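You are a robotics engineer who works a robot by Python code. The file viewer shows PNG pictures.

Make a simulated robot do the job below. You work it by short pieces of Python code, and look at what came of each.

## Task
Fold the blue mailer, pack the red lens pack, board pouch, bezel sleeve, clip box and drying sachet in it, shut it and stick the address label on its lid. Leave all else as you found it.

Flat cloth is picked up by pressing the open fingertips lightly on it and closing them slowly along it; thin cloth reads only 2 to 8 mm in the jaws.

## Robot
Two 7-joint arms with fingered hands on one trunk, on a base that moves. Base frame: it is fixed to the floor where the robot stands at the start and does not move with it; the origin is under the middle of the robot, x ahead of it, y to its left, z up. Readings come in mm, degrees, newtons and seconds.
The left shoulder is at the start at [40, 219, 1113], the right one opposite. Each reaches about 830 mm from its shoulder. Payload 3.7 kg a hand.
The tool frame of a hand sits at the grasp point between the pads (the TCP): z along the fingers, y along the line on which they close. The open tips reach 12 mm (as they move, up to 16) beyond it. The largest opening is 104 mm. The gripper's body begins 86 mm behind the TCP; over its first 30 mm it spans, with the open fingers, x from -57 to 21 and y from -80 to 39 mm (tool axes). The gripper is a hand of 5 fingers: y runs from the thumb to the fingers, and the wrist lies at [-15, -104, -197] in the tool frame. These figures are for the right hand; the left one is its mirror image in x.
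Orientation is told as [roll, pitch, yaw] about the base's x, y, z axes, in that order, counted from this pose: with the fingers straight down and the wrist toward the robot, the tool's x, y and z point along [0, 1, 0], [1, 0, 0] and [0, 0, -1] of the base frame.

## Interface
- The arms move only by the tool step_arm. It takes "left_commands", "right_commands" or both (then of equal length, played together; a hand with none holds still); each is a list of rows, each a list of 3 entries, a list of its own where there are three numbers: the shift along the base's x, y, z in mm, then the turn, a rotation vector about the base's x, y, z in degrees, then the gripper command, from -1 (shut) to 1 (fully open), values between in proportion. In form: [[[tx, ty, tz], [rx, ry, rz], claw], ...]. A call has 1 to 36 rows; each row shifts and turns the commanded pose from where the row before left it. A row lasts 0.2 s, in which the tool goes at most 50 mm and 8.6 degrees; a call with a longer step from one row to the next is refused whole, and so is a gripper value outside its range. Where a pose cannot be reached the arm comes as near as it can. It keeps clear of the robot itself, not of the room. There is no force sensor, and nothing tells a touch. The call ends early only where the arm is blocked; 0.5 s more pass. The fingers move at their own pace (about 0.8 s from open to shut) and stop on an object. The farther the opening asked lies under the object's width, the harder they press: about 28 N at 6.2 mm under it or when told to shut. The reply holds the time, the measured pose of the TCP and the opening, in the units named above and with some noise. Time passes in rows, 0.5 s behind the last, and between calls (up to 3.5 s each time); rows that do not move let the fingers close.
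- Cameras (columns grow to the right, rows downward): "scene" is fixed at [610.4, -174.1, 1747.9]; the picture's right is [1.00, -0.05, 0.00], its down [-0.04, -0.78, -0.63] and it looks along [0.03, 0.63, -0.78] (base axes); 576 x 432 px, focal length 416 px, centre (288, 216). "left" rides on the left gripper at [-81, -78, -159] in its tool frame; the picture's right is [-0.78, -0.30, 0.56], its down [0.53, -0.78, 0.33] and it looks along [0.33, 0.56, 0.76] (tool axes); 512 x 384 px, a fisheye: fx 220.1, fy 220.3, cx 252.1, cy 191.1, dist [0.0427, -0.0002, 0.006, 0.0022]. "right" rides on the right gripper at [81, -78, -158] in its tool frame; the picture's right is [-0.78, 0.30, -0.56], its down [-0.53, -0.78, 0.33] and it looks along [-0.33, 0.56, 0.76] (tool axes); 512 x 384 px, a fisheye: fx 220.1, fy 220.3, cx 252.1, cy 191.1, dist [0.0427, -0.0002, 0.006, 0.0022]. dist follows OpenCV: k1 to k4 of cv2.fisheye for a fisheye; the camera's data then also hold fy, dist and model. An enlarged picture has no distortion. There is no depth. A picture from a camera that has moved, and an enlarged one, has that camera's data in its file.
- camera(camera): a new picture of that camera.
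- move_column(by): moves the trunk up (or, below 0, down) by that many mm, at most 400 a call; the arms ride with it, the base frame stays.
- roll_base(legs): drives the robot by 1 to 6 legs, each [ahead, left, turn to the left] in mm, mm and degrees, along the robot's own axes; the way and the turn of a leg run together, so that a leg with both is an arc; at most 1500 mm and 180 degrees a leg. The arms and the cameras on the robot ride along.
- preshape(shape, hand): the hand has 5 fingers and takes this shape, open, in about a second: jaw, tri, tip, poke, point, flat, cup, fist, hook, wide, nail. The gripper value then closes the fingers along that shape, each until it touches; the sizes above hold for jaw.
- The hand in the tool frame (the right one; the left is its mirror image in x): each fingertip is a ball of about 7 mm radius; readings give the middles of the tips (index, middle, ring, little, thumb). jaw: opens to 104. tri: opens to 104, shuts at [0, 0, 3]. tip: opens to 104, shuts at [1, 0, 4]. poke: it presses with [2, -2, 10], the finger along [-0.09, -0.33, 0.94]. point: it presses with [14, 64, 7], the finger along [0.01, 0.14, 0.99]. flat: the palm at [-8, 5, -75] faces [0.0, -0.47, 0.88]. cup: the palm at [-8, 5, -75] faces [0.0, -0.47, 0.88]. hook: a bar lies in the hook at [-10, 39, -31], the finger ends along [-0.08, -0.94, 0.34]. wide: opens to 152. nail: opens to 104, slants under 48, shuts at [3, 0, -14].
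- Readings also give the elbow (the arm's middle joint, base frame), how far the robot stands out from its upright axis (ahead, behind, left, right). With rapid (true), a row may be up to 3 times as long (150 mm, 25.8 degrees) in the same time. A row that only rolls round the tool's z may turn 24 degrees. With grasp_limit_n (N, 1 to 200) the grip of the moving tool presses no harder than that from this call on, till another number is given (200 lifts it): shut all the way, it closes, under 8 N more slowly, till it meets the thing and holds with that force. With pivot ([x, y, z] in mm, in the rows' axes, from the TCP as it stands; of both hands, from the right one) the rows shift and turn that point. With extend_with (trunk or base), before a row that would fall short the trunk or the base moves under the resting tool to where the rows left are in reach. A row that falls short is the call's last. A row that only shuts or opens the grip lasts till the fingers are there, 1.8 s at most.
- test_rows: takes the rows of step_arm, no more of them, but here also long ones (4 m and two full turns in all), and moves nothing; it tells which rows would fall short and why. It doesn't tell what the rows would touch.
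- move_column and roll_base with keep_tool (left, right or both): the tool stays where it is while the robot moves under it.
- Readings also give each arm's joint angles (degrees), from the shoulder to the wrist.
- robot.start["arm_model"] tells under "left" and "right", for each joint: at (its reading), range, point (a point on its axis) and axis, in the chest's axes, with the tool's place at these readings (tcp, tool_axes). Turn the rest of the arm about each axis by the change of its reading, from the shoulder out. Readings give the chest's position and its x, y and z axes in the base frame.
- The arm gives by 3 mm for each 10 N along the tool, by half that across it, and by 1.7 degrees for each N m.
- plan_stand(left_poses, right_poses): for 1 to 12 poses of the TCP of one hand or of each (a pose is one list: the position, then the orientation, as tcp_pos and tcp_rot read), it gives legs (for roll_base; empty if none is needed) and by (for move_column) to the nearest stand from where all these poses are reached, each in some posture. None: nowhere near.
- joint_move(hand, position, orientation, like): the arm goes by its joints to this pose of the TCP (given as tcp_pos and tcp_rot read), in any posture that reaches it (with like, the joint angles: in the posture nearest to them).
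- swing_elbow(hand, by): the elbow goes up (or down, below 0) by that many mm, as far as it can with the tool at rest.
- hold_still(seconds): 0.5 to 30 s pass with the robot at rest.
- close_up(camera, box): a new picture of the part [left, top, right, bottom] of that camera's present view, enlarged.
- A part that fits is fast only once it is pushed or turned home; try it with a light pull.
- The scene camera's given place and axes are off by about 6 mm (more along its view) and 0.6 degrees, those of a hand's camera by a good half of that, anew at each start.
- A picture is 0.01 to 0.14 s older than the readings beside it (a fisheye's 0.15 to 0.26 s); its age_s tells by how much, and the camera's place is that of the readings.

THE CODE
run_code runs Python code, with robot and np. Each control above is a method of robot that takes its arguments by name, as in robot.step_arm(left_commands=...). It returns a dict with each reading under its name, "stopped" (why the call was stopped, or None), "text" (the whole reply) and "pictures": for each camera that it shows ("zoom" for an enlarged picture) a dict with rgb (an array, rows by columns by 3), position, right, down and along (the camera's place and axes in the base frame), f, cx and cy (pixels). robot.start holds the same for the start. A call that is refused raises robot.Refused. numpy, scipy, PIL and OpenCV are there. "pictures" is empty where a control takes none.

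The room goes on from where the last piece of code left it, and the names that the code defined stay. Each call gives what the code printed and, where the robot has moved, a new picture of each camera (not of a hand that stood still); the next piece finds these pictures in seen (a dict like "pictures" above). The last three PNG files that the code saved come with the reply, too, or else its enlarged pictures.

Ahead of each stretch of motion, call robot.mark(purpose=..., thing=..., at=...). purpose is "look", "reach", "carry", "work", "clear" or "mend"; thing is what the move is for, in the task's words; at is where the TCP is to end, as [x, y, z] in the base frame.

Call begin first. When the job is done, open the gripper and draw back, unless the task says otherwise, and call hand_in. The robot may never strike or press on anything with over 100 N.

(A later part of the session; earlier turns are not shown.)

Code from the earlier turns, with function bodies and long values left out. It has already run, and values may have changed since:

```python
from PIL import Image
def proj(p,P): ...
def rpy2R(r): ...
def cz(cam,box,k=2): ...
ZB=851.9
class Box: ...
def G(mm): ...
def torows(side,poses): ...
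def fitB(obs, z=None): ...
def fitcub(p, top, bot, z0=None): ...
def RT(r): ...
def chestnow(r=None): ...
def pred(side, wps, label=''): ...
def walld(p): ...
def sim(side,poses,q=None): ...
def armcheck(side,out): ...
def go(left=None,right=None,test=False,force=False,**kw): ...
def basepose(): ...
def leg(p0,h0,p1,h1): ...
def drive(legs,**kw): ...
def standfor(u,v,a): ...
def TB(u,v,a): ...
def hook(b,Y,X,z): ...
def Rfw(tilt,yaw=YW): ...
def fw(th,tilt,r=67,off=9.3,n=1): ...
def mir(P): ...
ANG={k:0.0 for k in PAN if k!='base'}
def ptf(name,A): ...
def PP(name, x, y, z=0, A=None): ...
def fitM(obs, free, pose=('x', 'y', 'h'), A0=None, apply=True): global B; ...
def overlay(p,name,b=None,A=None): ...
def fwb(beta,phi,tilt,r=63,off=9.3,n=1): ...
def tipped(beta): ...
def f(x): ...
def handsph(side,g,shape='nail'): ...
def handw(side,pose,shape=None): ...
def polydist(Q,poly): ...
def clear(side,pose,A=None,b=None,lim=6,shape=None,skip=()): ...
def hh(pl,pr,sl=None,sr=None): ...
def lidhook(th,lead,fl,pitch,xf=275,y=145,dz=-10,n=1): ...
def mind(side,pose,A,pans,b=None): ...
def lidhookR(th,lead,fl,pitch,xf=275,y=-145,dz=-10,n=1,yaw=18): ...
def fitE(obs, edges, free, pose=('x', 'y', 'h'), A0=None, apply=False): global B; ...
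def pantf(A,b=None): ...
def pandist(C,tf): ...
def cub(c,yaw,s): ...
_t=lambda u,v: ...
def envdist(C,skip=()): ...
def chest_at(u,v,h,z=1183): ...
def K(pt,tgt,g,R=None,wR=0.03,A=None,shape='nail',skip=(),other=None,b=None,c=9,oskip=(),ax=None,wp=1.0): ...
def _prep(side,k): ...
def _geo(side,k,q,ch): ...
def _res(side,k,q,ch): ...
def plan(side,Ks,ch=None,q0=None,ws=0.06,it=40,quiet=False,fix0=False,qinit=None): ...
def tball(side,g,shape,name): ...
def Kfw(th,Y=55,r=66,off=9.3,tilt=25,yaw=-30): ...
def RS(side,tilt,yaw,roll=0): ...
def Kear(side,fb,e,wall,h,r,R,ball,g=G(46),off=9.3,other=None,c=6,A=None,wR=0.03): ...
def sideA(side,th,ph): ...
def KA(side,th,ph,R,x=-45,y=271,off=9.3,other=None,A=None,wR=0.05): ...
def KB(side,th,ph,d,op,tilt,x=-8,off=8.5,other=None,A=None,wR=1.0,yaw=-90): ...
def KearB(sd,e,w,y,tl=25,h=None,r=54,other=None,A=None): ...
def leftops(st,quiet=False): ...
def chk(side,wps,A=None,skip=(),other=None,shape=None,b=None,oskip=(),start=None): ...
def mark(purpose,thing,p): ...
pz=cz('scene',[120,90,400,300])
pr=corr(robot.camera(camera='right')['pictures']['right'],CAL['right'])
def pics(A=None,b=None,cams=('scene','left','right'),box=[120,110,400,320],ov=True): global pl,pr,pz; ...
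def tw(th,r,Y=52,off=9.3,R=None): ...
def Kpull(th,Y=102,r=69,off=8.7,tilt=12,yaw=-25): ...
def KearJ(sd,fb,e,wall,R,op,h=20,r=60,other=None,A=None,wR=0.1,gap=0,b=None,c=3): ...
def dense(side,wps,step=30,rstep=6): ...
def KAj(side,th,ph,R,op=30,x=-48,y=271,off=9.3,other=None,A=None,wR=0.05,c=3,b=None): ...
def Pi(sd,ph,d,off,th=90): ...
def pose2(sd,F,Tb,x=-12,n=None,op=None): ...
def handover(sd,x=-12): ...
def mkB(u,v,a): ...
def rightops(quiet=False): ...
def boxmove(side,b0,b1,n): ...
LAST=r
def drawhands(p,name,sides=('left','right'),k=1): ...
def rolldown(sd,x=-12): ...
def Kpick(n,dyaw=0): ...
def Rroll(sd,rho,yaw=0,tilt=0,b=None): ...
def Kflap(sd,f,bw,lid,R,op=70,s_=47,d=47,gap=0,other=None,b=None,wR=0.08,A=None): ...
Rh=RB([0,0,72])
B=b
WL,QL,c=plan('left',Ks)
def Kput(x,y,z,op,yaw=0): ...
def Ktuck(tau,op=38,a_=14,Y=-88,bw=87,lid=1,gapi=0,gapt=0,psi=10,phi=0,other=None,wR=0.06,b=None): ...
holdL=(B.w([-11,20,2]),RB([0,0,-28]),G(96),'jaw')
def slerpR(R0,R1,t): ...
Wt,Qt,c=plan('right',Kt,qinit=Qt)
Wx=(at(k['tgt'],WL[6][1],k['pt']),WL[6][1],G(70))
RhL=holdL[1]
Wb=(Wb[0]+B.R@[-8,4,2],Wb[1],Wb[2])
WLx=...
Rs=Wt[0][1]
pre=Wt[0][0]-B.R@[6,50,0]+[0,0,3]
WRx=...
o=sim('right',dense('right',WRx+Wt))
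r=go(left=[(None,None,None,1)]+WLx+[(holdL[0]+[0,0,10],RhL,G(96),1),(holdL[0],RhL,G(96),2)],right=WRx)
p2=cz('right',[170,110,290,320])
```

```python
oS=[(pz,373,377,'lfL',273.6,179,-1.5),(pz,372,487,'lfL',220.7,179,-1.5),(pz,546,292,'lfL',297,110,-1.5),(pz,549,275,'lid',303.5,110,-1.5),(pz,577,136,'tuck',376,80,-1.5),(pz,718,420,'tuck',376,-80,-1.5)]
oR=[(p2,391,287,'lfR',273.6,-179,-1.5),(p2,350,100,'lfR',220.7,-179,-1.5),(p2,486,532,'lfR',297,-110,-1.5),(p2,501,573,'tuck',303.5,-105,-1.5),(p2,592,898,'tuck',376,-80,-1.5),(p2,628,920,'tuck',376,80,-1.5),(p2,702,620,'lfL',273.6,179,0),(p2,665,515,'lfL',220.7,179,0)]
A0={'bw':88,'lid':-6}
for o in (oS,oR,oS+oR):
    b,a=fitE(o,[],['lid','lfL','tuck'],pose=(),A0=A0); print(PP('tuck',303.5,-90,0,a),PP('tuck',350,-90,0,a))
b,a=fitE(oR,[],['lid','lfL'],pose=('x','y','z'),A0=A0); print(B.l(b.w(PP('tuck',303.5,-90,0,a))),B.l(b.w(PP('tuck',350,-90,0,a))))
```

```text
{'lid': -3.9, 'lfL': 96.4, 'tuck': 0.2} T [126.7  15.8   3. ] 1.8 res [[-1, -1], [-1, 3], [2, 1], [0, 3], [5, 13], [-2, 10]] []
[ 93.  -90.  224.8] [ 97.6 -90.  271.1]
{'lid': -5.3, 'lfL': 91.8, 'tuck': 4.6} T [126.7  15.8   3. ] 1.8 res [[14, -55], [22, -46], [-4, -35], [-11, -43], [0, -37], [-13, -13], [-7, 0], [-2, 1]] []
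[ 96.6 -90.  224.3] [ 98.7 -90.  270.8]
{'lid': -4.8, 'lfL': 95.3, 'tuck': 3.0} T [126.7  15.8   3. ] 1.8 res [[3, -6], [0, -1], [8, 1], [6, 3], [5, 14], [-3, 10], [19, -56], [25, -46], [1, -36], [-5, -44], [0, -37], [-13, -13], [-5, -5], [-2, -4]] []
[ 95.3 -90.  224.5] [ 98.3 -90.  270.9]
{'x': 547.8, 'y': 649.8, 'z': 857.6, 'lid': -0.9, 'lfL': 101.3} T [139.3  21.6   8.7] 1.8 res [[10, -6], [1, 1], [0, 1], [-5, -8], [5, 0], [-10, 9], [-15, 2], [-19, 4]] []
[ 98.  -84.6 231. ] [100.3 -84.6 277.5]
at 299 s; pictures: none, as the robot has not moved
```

```python
pp,RR=np.array(LAST['right_tcp_pos']),rpy2R(LAST['right_tcp_rot'])
print([proj(p2,pp+RR@np.array(t)).round().tolist() for t in LAST['right_fingertips']])
Bq=Box(B.c+B.R@[0,3,3],B.h)
TK=[dict(tau=0,gapi=9,gapt=14,bw=88,lid=-5.5,op=58,a_=12,Y=-86,psi=38),dict(tau=0,bw=88,lid=-3.5,Y=-82,psi=28),dict(tau=20,Y=-84,lid=-1,psi=25),dict(tau=42,Y=-86,lid=0,psi=22),dict(tau=64,Y=-87,lid=0,psi=22),dict(tau=85,Y=-88,lid=0,psi=22),dict(tau=103,Y=-88,lid=0,psi=22)]
Kt=[Ktuck(other=holdL,phi=20,wR=0.3,b=Bq,**t) for t in TK]
Wt,Qt,c=plan('right',Kt,qinit=Qt)
for k,w in zip(Kt,Wt):
    c0,es,no,tb=k['info']; t=Bq.l(w[0]+w[1]@tb)-c0; print('   thumb s %.0f n %.1f Y %.0f'%(t@es,t@no,t[1]+c0[1]),end=';')
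print()
mid=(Wt[0][0]-B.R@[3,28,0],Wt[0][1],G(58))
chk('right',[mid,Wt[0]],A={'bw':88,'lid':-5.5},b=Bq)
o=sim('right',dense('right',[mid]+Wt)); print(armcheck('right',o)); print(np.array([x[0] for x in o[:8]]).round())
```

```text
[[642.0, 381.0], [694.0, 422.0], [757.0, 451.0], [835.0, 470.0], [546.0, 711.0]]
tcp [101, -91, 244] z [0.56, 0.72, -0.4] y [-0.71, 0.17, -0.69] q [96, 1, -82, 14, -55, 87, -12] e0 tip/tuck 4 cam/card 191 oh 150
tcp [91, -82, 237] z [0.41, 0.88, -0.25] y [-0.53, 0.0, -0.85] q [93, 6, -79, 24, -57, 84, -32] e0 tip/tuck -8 cam/card 164 oh 144
tcp [82, -82, 239] z [0.34, 0.92, -0.19] y [-0.27, -0.1, -0.96] q [90, 15, -77, 44, -64, 74, -39] e0 tip/tuck -4 cam/card 180 oh 137
tcp [71, -83, 237] z [0.31, 0.94, -0.17] y [0.06, -0.19, -0.98] q [88, 24, -78, 63, -74, 61, -43] e0 tip/tuck -1 rpip/table 203 oh 130
tcp [63, -83, 233] z [0.25, 0.96, -0.15] y [0.4, -0.24, -0.89] q [85, 29, -79, 75, -85, 50, -50] e0 idip/lid 1 ldip/table 191 oh 126
tcp [56, -83, 225] z [0.21, 0.95, -0.23] y [0.69, -0.31, -0.65] q [84, 32, -82, 83, -101, 40, -56] e0 idip/lid -1 ldip/table 180 oh 127
tcp [53, -85, 216] z [0.17, 0.93, -0.32] y [0.9, -0.28, -0.33] q [82, 35, -84, 87, -115, 30, -65] e0 idip/lid -2 lb/table 175 oh 132
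cost 63.9
   thumb s 47 n 24.4 Y -95;   thumb s 35 n 10.9 Y -80;   thumb s 37 n 10.8 Y -78;   thumb s 40 n 10.7 Y -75;   thumb s 45 n 10.6 Y -74;   thumb s 51 n 10.6 Y -73;   thumb s 58 n 10.6 Y -76;
  r 0 [98, -116, 247] (12.0, 'ib', 'lfR') (194.8, 'cam', 'card') 1000
  r 1 [101, -88, 247] (3.7, 'tip', 'tuck') (190.7, 'cam', 'card') 1000
{'err': np.float64(0.044942659012981084), 'wall': np.float64(735.5036081543553), 'table': np.float64(252.23391738537646), 'disp': np.float64(206.98845243520475), 'card': np.float64(172.55563060694905), 'q': array([  93.,   34., -100.,   87., -113.,   21.,  -56.]), 'elbowT': array([-139., -445.,  348.])}
[[ 96.  14. -88.  32. -50.  83. -14.]
 [ 97.   8. -88.  22. -49.  85. -11.]
 [ 97.   1. -88.  14. -49.  86. -12.]
 [ 96.   4. -88.  19. -49.  84. -16.]
 [ 95.   5. -87.  22. -49.  83. -21.]
 [ 95.   6. -87.  23. -49.  83. -27.]
 [ 94.   6. -86.  24. -50.  82. -33.]
 [ 94.  10. -86.  31. -51.  79. -34.]]
at 299 s; pictures: none, as the robot has not moved
```

```python
r=go(right=[mid,Wt[0],Wt[1],Wt[2]],test=True)
```

```text
check right {'err': 0.0, 'wall': 735.5, 'table': 283.7, 'disp': 231.0, 'card': 172.6, 'q': [94.0, 16.0, -87.0, 44.0, -55.0, 71.0, -41.0], 'elbowT': [-102.0, -349.0, 358.0]}
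11 every row is in reach
right fingertips at the last pose, as now bent (base frame): [[631.0, 581.0, 1057.0], [615.0, 583.0, 1061.0], [599.0, 582.0, 1064.0], [583.0, 573.0, 1070.0], [643.0, 593.0, 1128.0]]
at 299 s; pictures: scene
```

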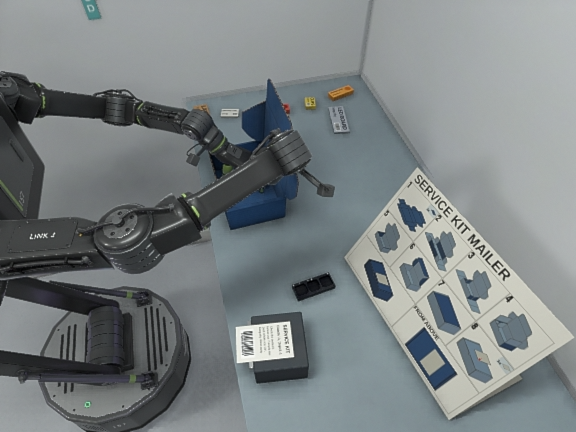

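```python
mark('reach','blue mailer: tuck flap',Wt[0][0])
r=go(right=[mid+(2,),Wt[0]+(3,)])
p2=cz('right',[170,130,300,330]); Image.fromarray(p2['rgb']).save('c.png')
p3=cz('left',[0,0,260,260]); Image.fromarray(p3['rgb']).save('b.png')
```

```text
right tcp [653.0, 578.9, 1100.7] [-56.8, 42.9, 179.9] op 58.1 q [97, 4, -88, 18, -49, 85, -10] elb [378, 308, 1222] tips [5.3, 36.7, 3.5] [0.1, -37.4, 3.3]
base [-11.5, 443.8, 12.2] chest [-14.3, 447.4, 1185.3] t 301.0
  err right [-2.3 -1.3  1.5] [0.1 0.4 0.1] box [ 98.2 -88.4 248.8] wall elbow 223
at 301 s; pictures: scene, right, c.png, b.png
```

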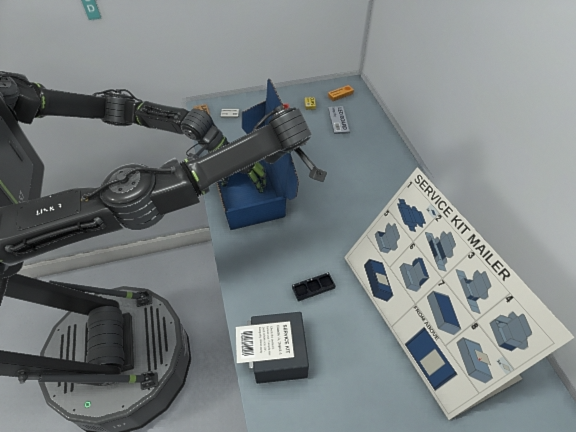

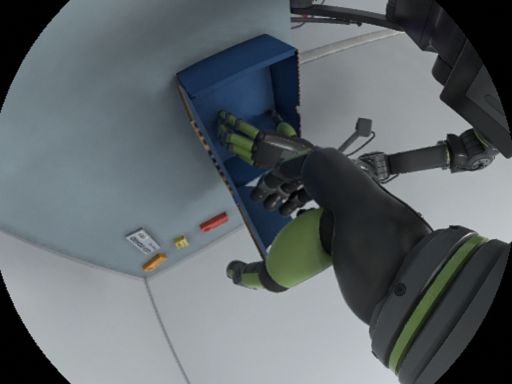

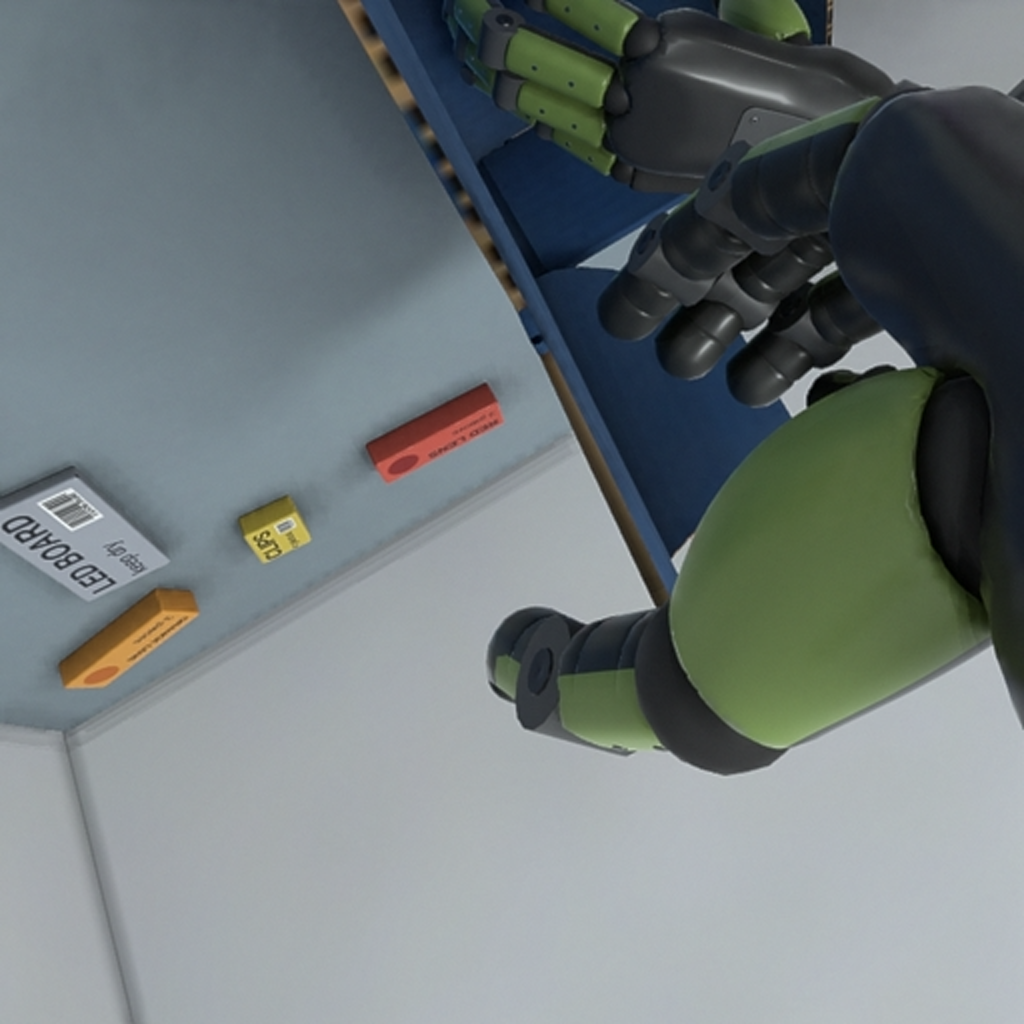

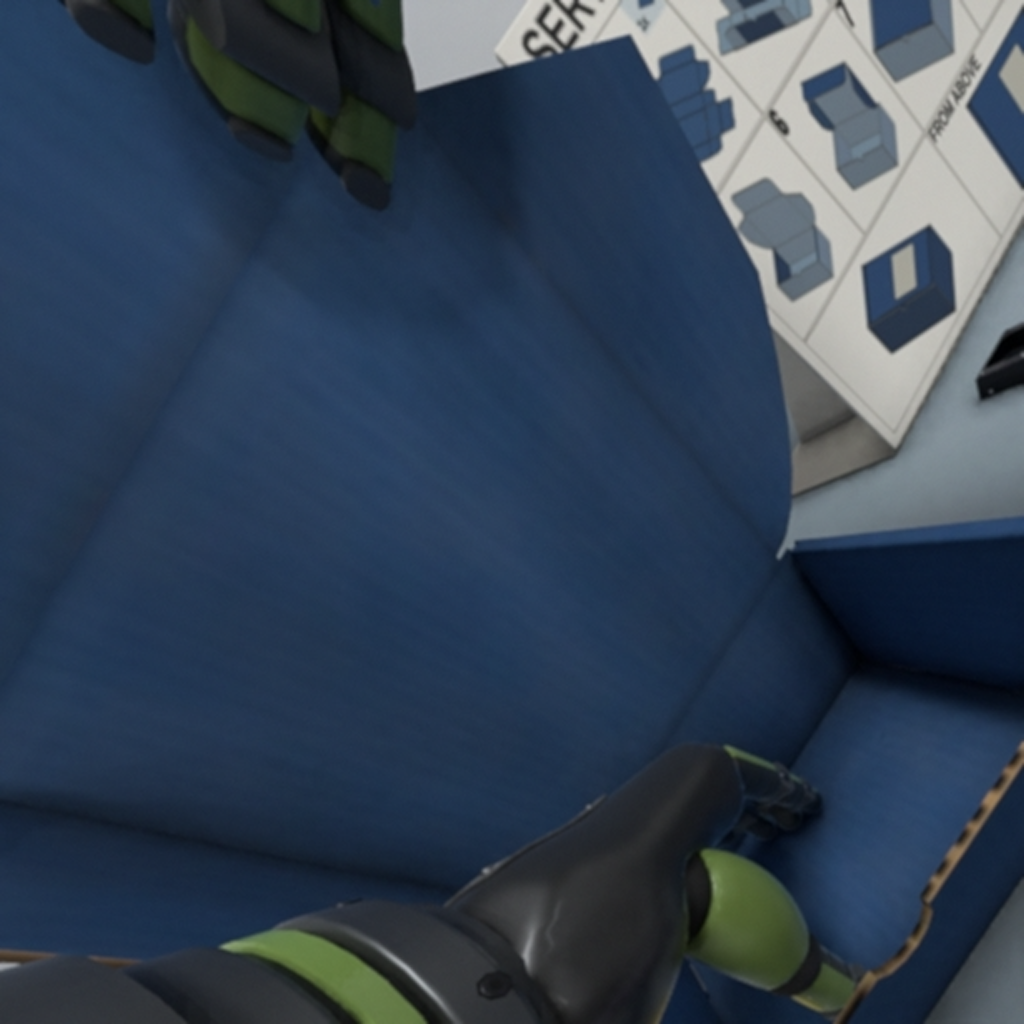

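```python
mark('work','blue mailer: bend the tuck flap in',Wt[5][0])
r=go(right=[Wt[1]+(3,),Wt[2]+(3,),Wt[3]+(3,),Wt[4]+(3,),Wt[5]+(3,)])
pics(A={'bw':87,'lid':0,'tuck':85,'lfL':95},box=[170,80,350,215])
```

```text
right tcp [608.5, 575.3, 1081.6] [72.4, 41.0, -10.8] op 36.0 q [95, 33, -97, 84, -93, 32, -53] elb [372, 145, 1204] tips [4.5, 23.9, 2.8] [5.9, -26.4, 2.5]
base [-11.4, 443.8, 12.2] chest [-13.9, 445.9, 1181.8] t 304.5
  err right [-1.9 -1.4  1.7] [ 0.1  0.4 -0.5] box [ 54.1 -81.4 229.7] wall elbow 226
at 305 s; pictures: scene, right, left, a.png, b.png, c.png
```

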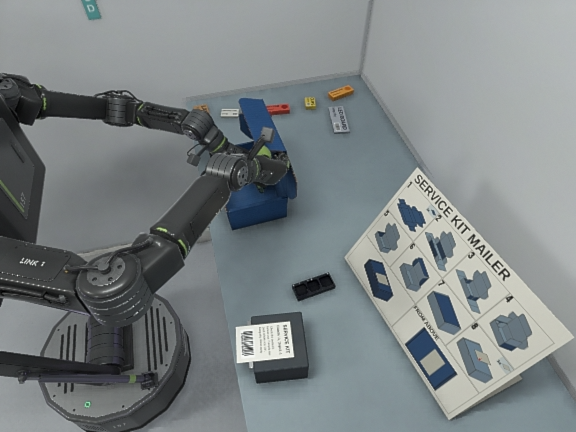

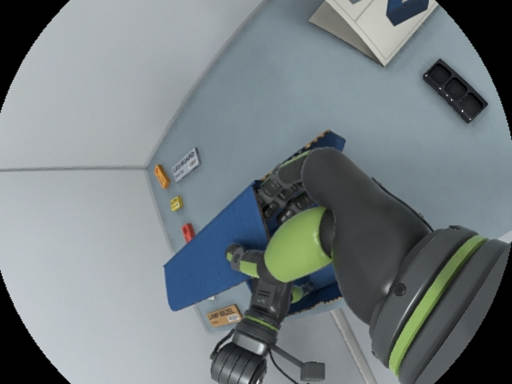

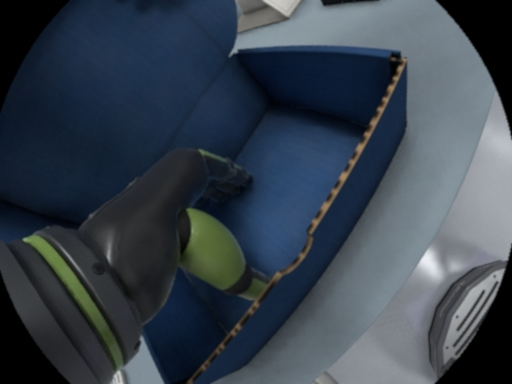

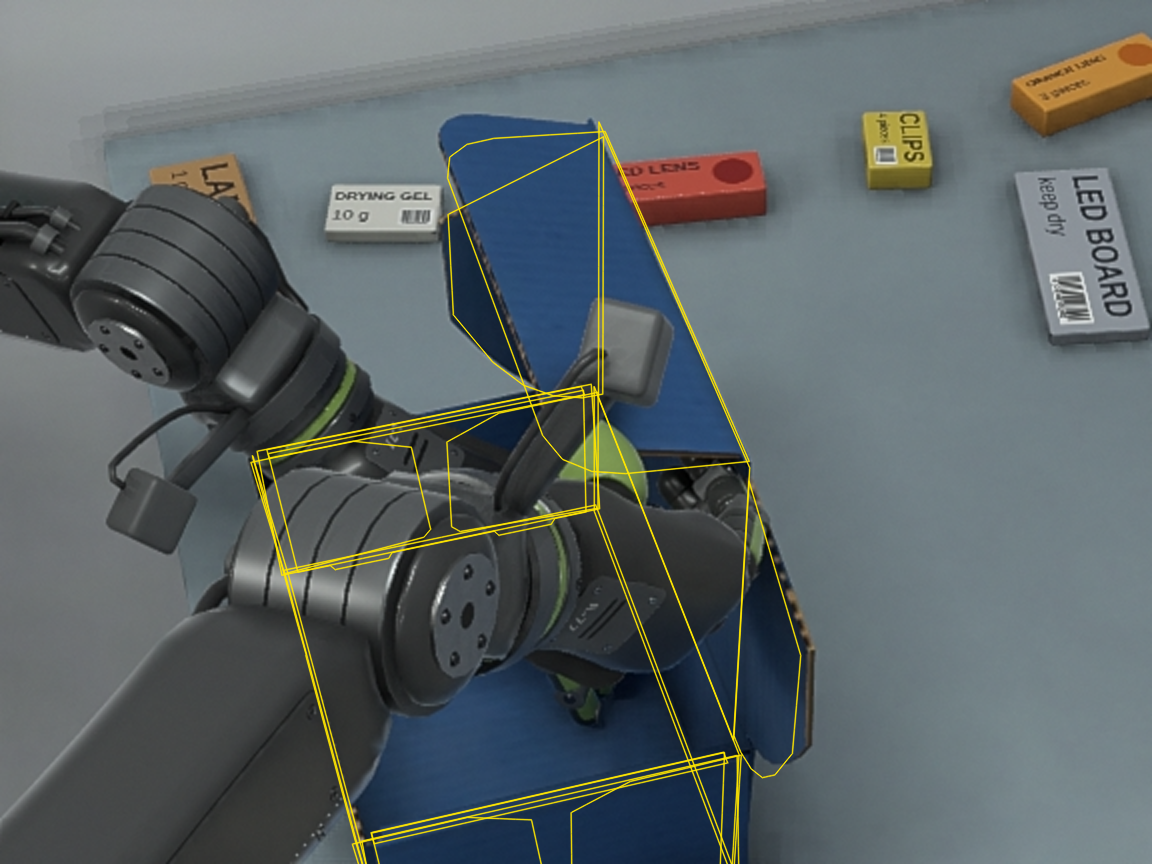

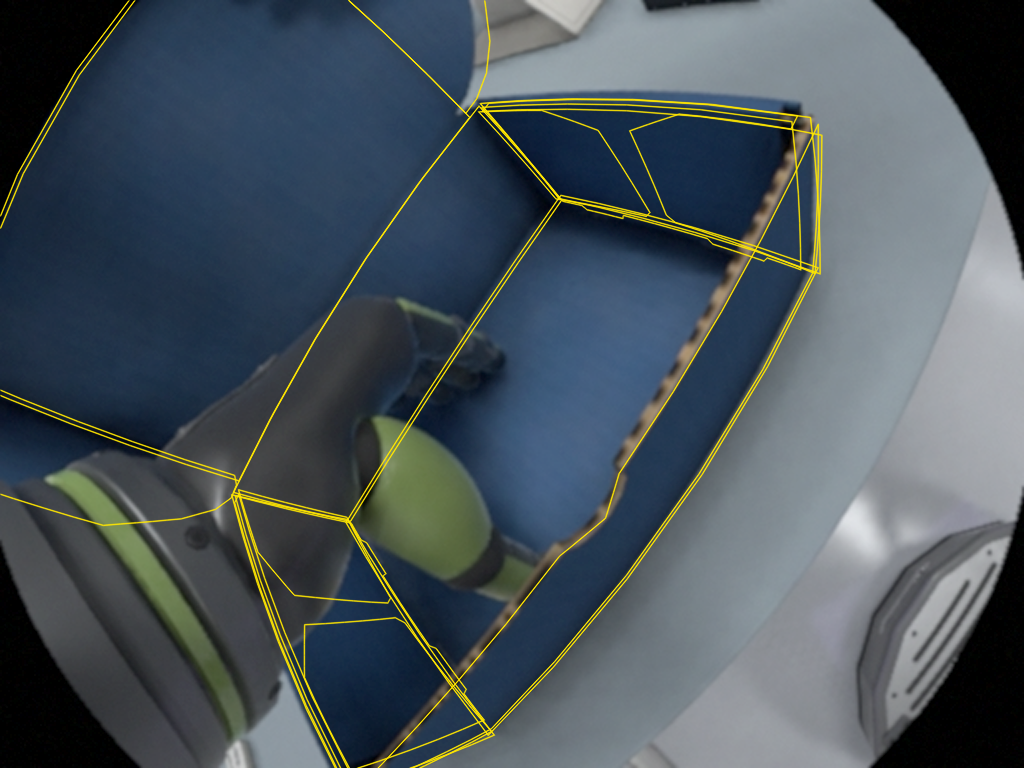

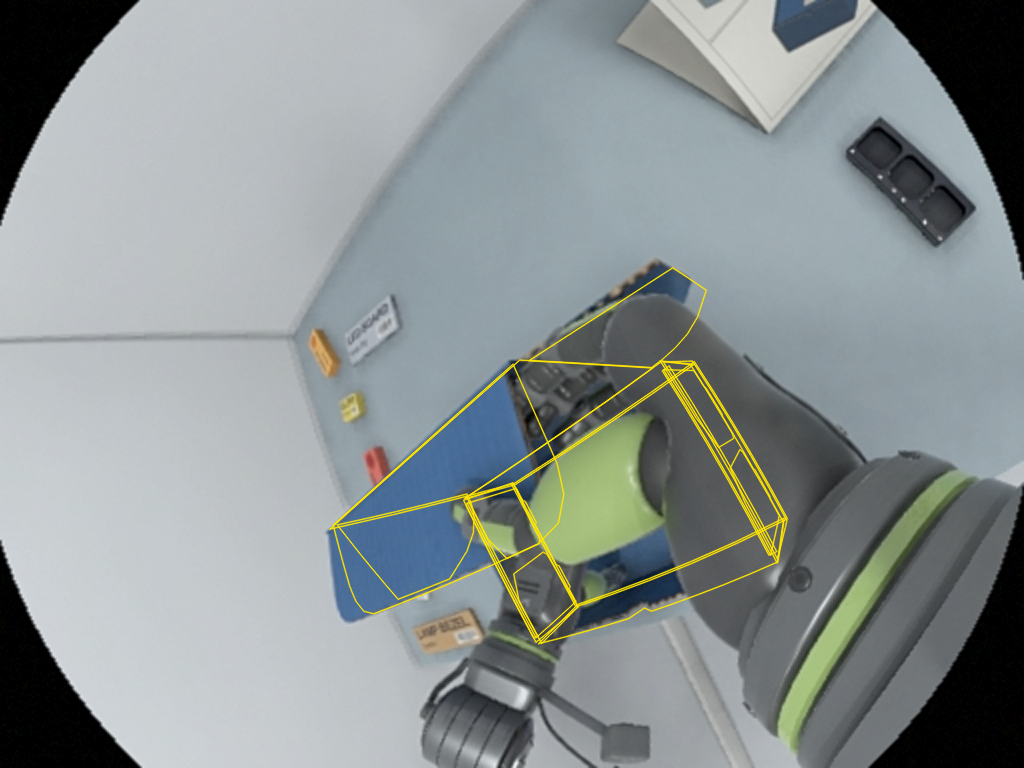

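```python
obs=[(pz,593,119,'lid',303.5,110,-2),(pz,748,461,'tuck',303.5,-105,-2),(pz,441,220,'lfL',273.6,179,-1.5),(pz,447,315,'lfL',220.7,179,-1.5),(pz,811,649,'lfR',273.6,-179,-1.5),(pz,809,744,'lfR',220.7,-179,-1.5),(pr,513/2,360/2,'lid',303.5,-108,-2),(pr,327/2,530/2,'lid',303.5,108,-2)]
edges=[(pz,475,114,'tuck',(303.5,105),(351,105),-3),(pz,530,117,'tuck',(303.5,105),(351,105),-3),(pz,650,453,'tuck',(303.5,-105),(351,-105),-3),(pz,470,230,'tuck',(376,80),(376,-80),-1.5),(pz,525,365,'tuck',(376,80),(376,-80),-1.5),(pr,336/2,600/2,'tuck',(303.5,105),(351,105),-3),(pr,530/2,450/2,'tuck',(303.5,-105),(351,-105),-1.5),(pr,400/2,604/2,'tuck',(376,80),(376,-80),-3)]
b,a=fitE(obs,edges,['lid','tuck','lfL','lfR'],pose=('y','z'),A0={'bw':87,'lid':0,'tuck':78,'lfL':95})
```

```text
{'y': 641.9, 'z': 852.8, 'lid': 1.4, 'tuck': 74.5, 'lfL': 96.4, 'lfR': -5.3} T [126.8  16.1   3.9] 1.8 res [[2, 1], [-7, -5], [0, -4], [3, 1], [2, 0], [-1, 3], [1, 3], [1, 0]] [-1, 1, -2, 2, -3, 0, 3, 0]
at 305 s; pictures: none, as the robot has not moved
```

```python
K2=[Ktuck(other=holdL,phi=20,wR=0.3,b=Bq,tau=t,Y=-88,lid=0,psi=22) for t in (100,112)]
W2,Q2,c=plan('right',K2,qinit=np.array([Qt[6],Qt[6]]))
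mark('work','blue mailer: bend the tuck flap in',W2[1][0])
r=go(right=[W2[0]+(2,),W2[1]+(2,)])
pics(A={'bw':87,'lid':1,'tuck':102,'lfL':96},box=[170,80,350,215],cams=('scene','right'))
```

```text
tcp [53, -85, 218] z [0.19, 0.94, -0.3] y [0.87, -0.3, -0.39] q [83, 34, -84, 87, -114, 32, -60] e0 idip/lid -2 lb/table 175 oh 130
tcp [52, -87, 211] z [0.18, 0.93, -0.31] y [0.96, -0.23, -0.15] q [79, 36, -84, 88, -125, 22, -66] e0 idip/tuck -3 fa2/stand 164 oh 128
cost 13.0
right tcp [606.0, 570.3, 1064.1] [71.7, 9.2, -0.6] op 36.9 q [87, 37, -95, 90, -132, 18, -52] elb [363, 123, 1166] tips [6.3, 27.1, 4.1] [4.4, -24.5, 2.9]
base [-11.5, 443.8, 12.2] chest [-12.4, 446.3, 1181.4] t 306.1
  err right [-1.3 -2.1 -1.7] [-0.1  0.8 -0.8] box [ 50.5 -85.6 212.2] wall elbow 223
at 306 s; pictures: scene, right, a.png, c.png
```

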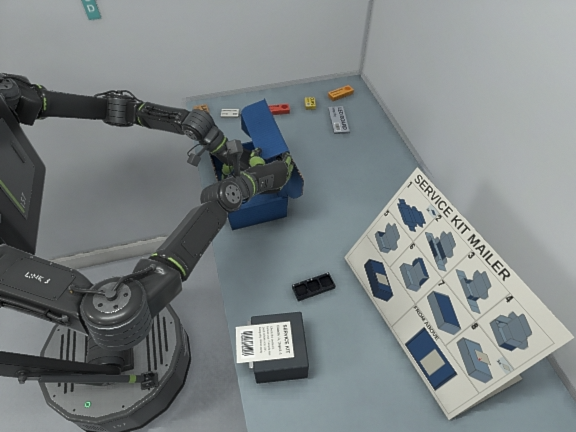

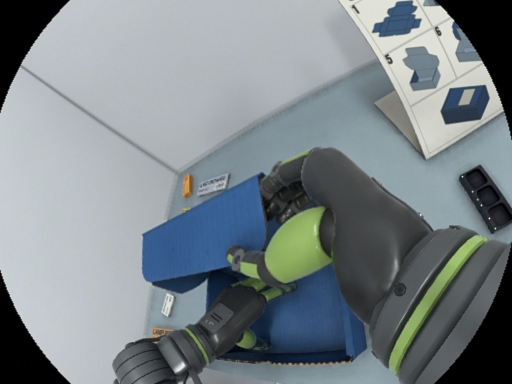

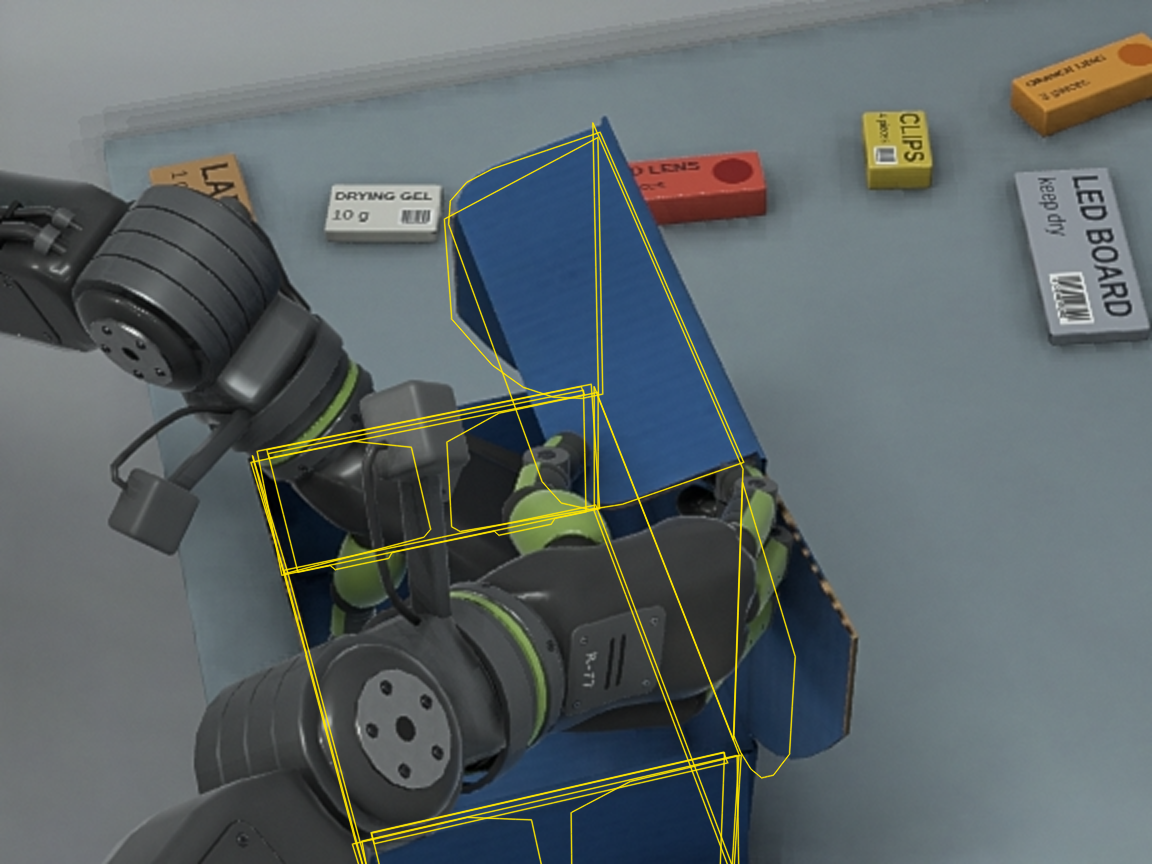

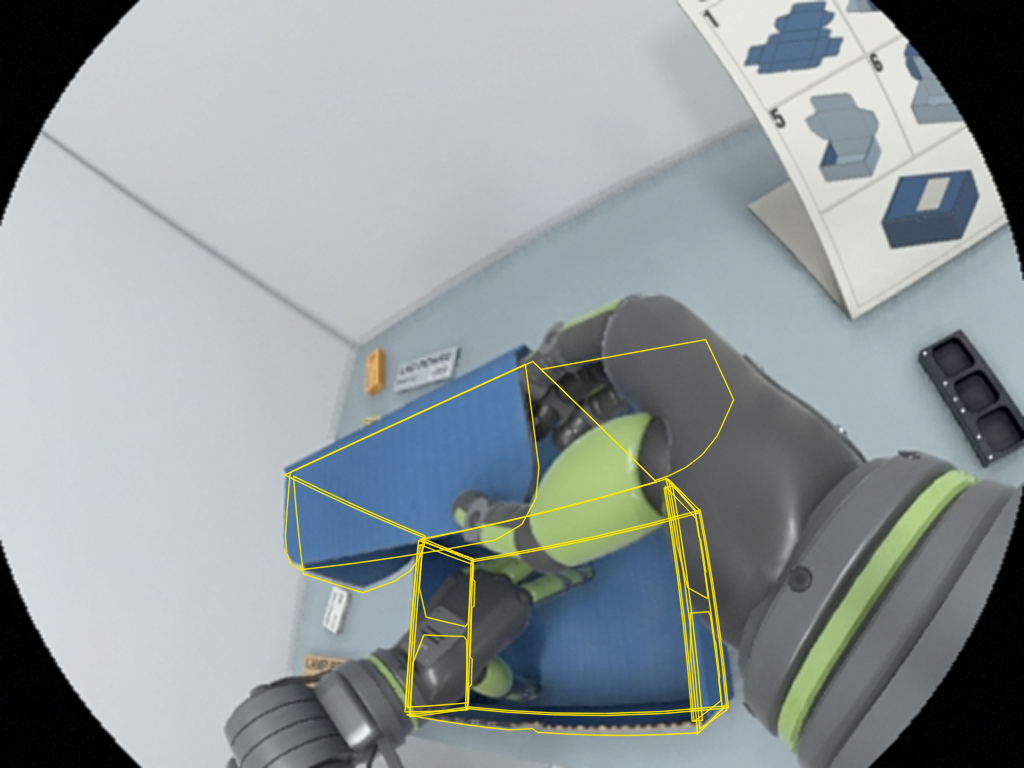

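```python
obs=[(pz,603,117,'lid',303.5,110,-2),(pz,765,457,'lid',303.5,-110,-2),(pz,455,310,'lfL',220.7,179,-1.5),(pz,855,638,'lfR',273.6,-179,-1.5),(pz,849,733,'lfR',220.7,-179,-1.5),(pr,524/2,345/2,'lid',303.5,-110,-2),(pr,284/2,470/2,'lid',303.5,110,-2),(pz,252,460,'fw',-154.3,118,-1.5),(pr,697/2,728/2,'fw',-154.3,-118,-1.5),(pr,410/2,716/2,'fw',-154.3,118,-1.5),(pr,535/2,718/2,'fw',-143.5,0,-1.5)]
edges=[(pz,490,165,'tuck',(303.5,105),(351,105),-3),(pz,550,143,'tuck',(303.5,105),(351,105),-3),(pz,640,498,'tuck',(303.5,-105),(351,-105),-1.5),(pz,700,476,'tuck',(303.5,-105),(351,-105),-1.5),(pz,470,250,'tuck',(376,80),(376,-80),-3),(pz,540,425,'tuck',(376,80),(376,-80),-3),(pr,284/2,540/2,'tuck',(303.5,105),(351,105),-3),(pr,531/2,450/2,'tuck',(303.5,-105),(351,-105),-1.5),(pr,400/2,549/2,'tuck',(376,80),(376,-80),-3)]
b,a=fitE(obs,edges,['lid','tuck','lfL','lfR'],pose=('x','y','h','z'),A0={'bw':86,'lid':0,'tuck':102,'lfL':95,'lfR':-15})
Bn=Box([b.c[0],b.c[1],ZB],b.h)
ANG.update(tuck=71,lfL=96,bw=87,lid=0)
FPR=((0,87,-3,14,0),(8,91,4,0,0),(26,92,12,0,-5),(52,92,10,0,-10),(78,91,4,0,-18),(102,88,0,0,-26),(123,87,-6,0,-34))
Kf=[Kflap('right',f,bw,lid,Rroll('right',50,yaw,b=Bn),gap=gap,other=holdL,b=Bn) for f,bw,lid,gap,yaw in FPR]
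Wf,Qf,c=plan('right',Kf,q0=[80,45,-90,80,-100,10,-20])
Wf2,Qf2,c=plan('right',Kf,qinit=np.tile([45,39,22,71,-85,-61,-17.],(7,1)),q0=[45,39,22,71,-85,-61,-17])
```

```text
{'x': 540.2, 'y': 643.6, 'h': 15.0, 'z': 851.0, 'lid': 1.8, 'tuck': 103.8, 'lfL': 93.5, 'lfR': -11.4} T [130.6  17.1   2.1] 3.1 res [[0, 1], [2, 3], [0, 0], [1, -3], [-2, 0], [1, 1], [0, 0], [0, -2], [1, -3], [-1, -1], [-1, 3]] [1, 0, 0, -1, -1, 0, 0, 2, 2]
tcp [65, -161, 119] z [0.03, 0.76, -0.65] y [1.0, -0.06, -0.01] q [69, 34, -71, 71, -91, 35, -138] e0 ipip/lfR 7 rb/table 94 oh 139
tcp [31, -167, 122] z [-0.06, 0.73, -0.68] y [1.0, 0.06, -0.02] q [68, 38, -68, 76, -86, 40, -145] e0 idip/lfR 2 rb/table 98 oh 150
tcp [9, -167, 118] z [-0.11, 0.75, -0.66] y [0.99, 0.12, -0.03] q [65, 40, -65, 79, -83, 42, -149] e0 mb/lfR 4 rb/table 92 oh 144
tcp [-7, -160, 115] z [-0.17, 0.74, -0.66] y [0.98, 0.19, -0.04] q [63, 40, -63, 80, -81, 45, -154] e0 mb/lfR 8 rb/table 89 oh 129
tcp [-12, -146, 119] z [-0.22, 0.71, -0.67] y [0.96, 0.27, -0.03] q [63, 37, -61, 78, -80, 49, -158] e0 mb/lfR 11 rb/table 93 oh 113
tcp [-5, -128, 124] z [-0.24, 0.69, -0.68] y [0.95, 0.31, -0.03] q [65, 33, -61, 74, -80, 51, -160] e0 idip/lfR 9 rb/table 99 oh 98
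tcp [7, -111, 129] z [-0.25, 0.68, -0.69] y [0.95, 0.32, -0.02] q [66, 29, -61, 70, -82, 52, -160] e0 mb/lfR 6 rb/table 104 oh 88
cost 9.1
tcp [66, -151, 115] z [0.27, 0.66, -0.7] y [0.95, -0.3, 0.09] q [38, -12, 7, 85, 15, -70, 25] e0 ipip/lfR -3 rb/table 96 oh 118
tcp [35, -149, 107] z [0.5, 0.54, -0.68] y [0.86, -0.35, 0.36] q [23, -11, -1, 99, 9, -54, 26] e0 idip/lfR -7 tb/table 86 oh 100
tcp [11, -153, 103] z [0.46, 0.29, -0.84] y [0.89, -0.23, 0.4] q [28, 7, -23, 105, -1, -66, 43] e0 ipip/lfR -8 tb/table 79 oh 63
tcp [-329, -722, 459] z [-0.89, 0.18, -0.43] y [-0.2, -0.98, -0.01] q [-64, 145, -136, 4, -138, -113, -2] e794 elb/lfR 483 elb/stand 366 oh 501
tcp [-1, -141, 90] z [0.81, -0.17, -0.57] y [0.59, 0.19, 0.79] q [29, 19, -53, 102, -46, -56, 60] e0 idip/lfR -6 tb/table 51 oh 41
tcp [0, -128, 143] z [0.12, 0.67, 0.74] y [0.68, 0.49, -0.55] q [76, 28, -125, 66, -109, -61, -7] e0 lpip/sR -8 wrist/table -3 oh 74
tcp [-387, -206, -229] z [-0.33, -0.12, -0.94] y [0.78, 0.52, -0.34] q [168, 145, 139, 112, -162, 62, -168] e558 wrist/sR 286 wrist/table 195 oh 317
cost 8484323.5
at 306 s; pictures: none, as the robot has not moved
```

```python
RHO=58
Kf=[Kflap('right',f,bw,lid,Rroll('right',RHO,yaw,b=Bn),gap=gap,other=holdL,b=Bn,wR=0.2) for f,bw,lid,gap,yaw in FPR]
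Wf,Qf,c=plan('right',Kf,qinit=Qf,q0=Qf[0])
Rc=W2[0][1]; Rf=Wf[0][1]
WRo=[(W2[0][0]+B.R@[-2,-12,4],slerpR(Rc,Wt[5][1],0.5),G(38),2),(Bn.w([48,-135,220]),slerpR(Rc,Rf,0.1),G(46),2),(Bn.w([44,-190,190]),slerpR(Rc,Rf,0.5),G(58),3),(Bn.w([56,-210,148]),slerpR(Rc,Rf,0.9),G(70),2),(Bn.w([68,-195,130]),Rf,G(70),2)]
chk('right',WRo+[Wf[0]],A={'bw':87,'lid':-2,'tuck':80},b=Bn)
o=sim('right',dense('right',WRo+Wf)); print(armcheck('right',o)); print(np.array([x[0] for x in o[::2]]).round())
```

```text
tcp [66, -163, 117] z [0.01, 0.85, -0.53] y [1.0, -0.01, 0.0] q [58, 31, -52, 66, -85, 39, -153] e0 ipip/lfR 10 fa2/stand 83 oh 141
tcp [31, -166, 120] z [-0.04, 0.84, -0.55] y [1.0, 0.06, 0.01] q [55, 35, -51, 74, -84, 42, -154] e0 mb/lfR 2 fa1/stand 85 oh 149
tcp [9, -167, 116] z [-0.09, 0.84, -0.54] y [0.99, 0.11, 0.0] q [52, 36, -48, 77, -83, 45, -156] e0 mb/lfR 3 fa1/stand 79 oh 144
tcp [-7, -159, 113] z [-0.16, 0.83, -0.53] y [0.98, 0.18, -0.01] q [50, 35, -45, 78, -83, 49, -159] e0 mb/lfR 6 fa1/stand 75 oh 129
tcp [-12, -145, 118] z [-0.23, 0.8, -0.55] y [0.97, 0.26, -0.04] q [52, 32, -43, 75, -84, 56, -160] e0 mb/lfR 9 fa2/stand 83 oh 113
tcp [-5, -127, 125] z [-0.29, 0.77, -0.56] y [0.95, 0.31, -0.07] q [55, 27, -43, 70, -85, 61, -161] e0 mb/lfR 8 fa2/stand 87 oh 98
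tcp [7, -111, 131] z [-0.32, 0.75, -0.58] y [0.94, 0.33, -0.1] q [59, 23, -43, 64, -87, 64, -161] e0 mb/lfR 6 fa2/stand 96 oh 88
cost 18.4
  r 0 [51, -94, 225] (-4.0, 'tb', 'tuck') (172.2, 'lb', 'table') 1000
  r 1 [55, -133, 220] (-2.7, 'tb', 'tuck') (174.2, 'lb', 'table') 1000
  r 2 [52, -188, 190] (0.9, 'ib', 'lfR') (128.1, 'palm20', 'stand') 1000
  r 3 [65, -208, 148] (7.6, 'ib', 'lfR') (94.0, 'palm22', 'stand') 1000
  r 4 [76, -192, 130] (17.2, 'ib', 'lfR') (88.9, 'palm22', 'stand') 1000
  r 5 [73, -160, 117] (10.7, 'ipip', 'lfR') (85.1, 'wrist', 'stand') 1000
{'err': np.float64(0.0379135510841232), 'wall': np.float64(749.6778797037125), 'table': np.float64(154.89594851835443), 'disp': np.float64(79.01904451554489), 'card': np.float64(236.21069109228182), 'q': array([  74.,   31.,  -77.,   64.,  -57.,   48., -168.]), 'elbowT': array([-136., -427.,  260.])}
[[  91.   36.  -99.   89. -122.   19.  -52.]
 [  97.   35. -103.   87.  -99.   25.  -54.]
 [  96.   40. -103.   87.  -94.   19.  -74.]
 [  90.   45.  -97.   84.  -76.   20. -107.]
 [  78.   45.  -84.   76.  -64.   26. -140.]
 [  72.   40.  -76.   68.  -59.   31. -160.]
 [  71.   37.  -77.   66.  -60.   30. -162.]
 [  70.   38.  -78.   70.  -61.   28. -160.]
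 [  68.   43.  -77.   77.  -59.   30. -164.]
 [  69.   40.  -75.   75.  -57.   39. -168.]
 [  74.   31.  -77.   64.  -57.   48. -168.]]
at 306 s; pictures: none, as the robot has not moved
```

```python
WRo[2]=(Bn.w([40,-193,192]),)+WRo[2][1:]; WRo[3]=(Bn.w([52,-214,150]),)+WRo[3][1:]; WRo[4]=(Bn.w([66,-197,130]),)+WRo[4][1:]
r=robot.test_rows(right_commands=torows('right',[w[:3] for w in WRo]+list(Wf))); print(r['text'])
```

```text
every row is in reach
right fingertips at the last pose, as now bent (base frame): [[593.0, 559.0, 983.0], [595.0, 548.0, 969.0], [603.0, 538.0, 958.0], [614.0, 523.0, 953.0], [551.0, 528.0, 987.0]]
at 306 s; pictures: scene
```

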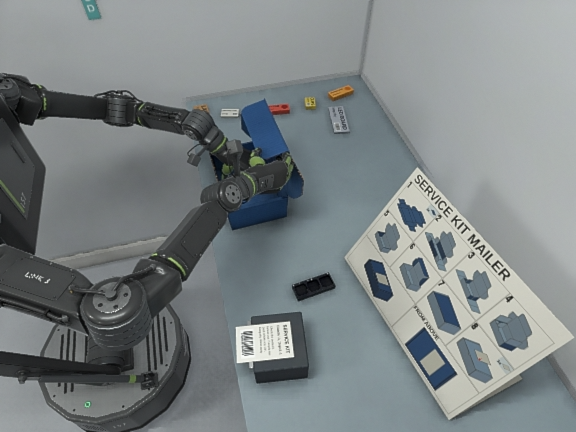

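```python
mark('reach','blue mailer: the lid\'s right flap',WRo[3][0])
r=go(right=WRo[:4])
pics(A={'bw':87,'lid':0,'tuck':72,'lfL':96},b=Bn,box=[170,80,370,230],ov=False)
```

```text
right tcp [643.7, 450.5, 1002.0] [59.7, 1.9, 11.8] op 71.4 q [72, 44, -76, 72, -61, 31, -156] elb [341, 88, 1115] tips [6.1, 40.8, 3.8] [-0.1, -42.9, 3.1]
base [-11.5, 443.8, 12.2] chest [-13.7, 445.6, 1182.9] t 309.4
  err right [-2.1  0.1  0.1] [ 0.2  0.  -0.2] box [  58.8 -211.   150.1] wall elbow 227
at 311 s; pictures: scene, right, a.png, b.png, c.png
```

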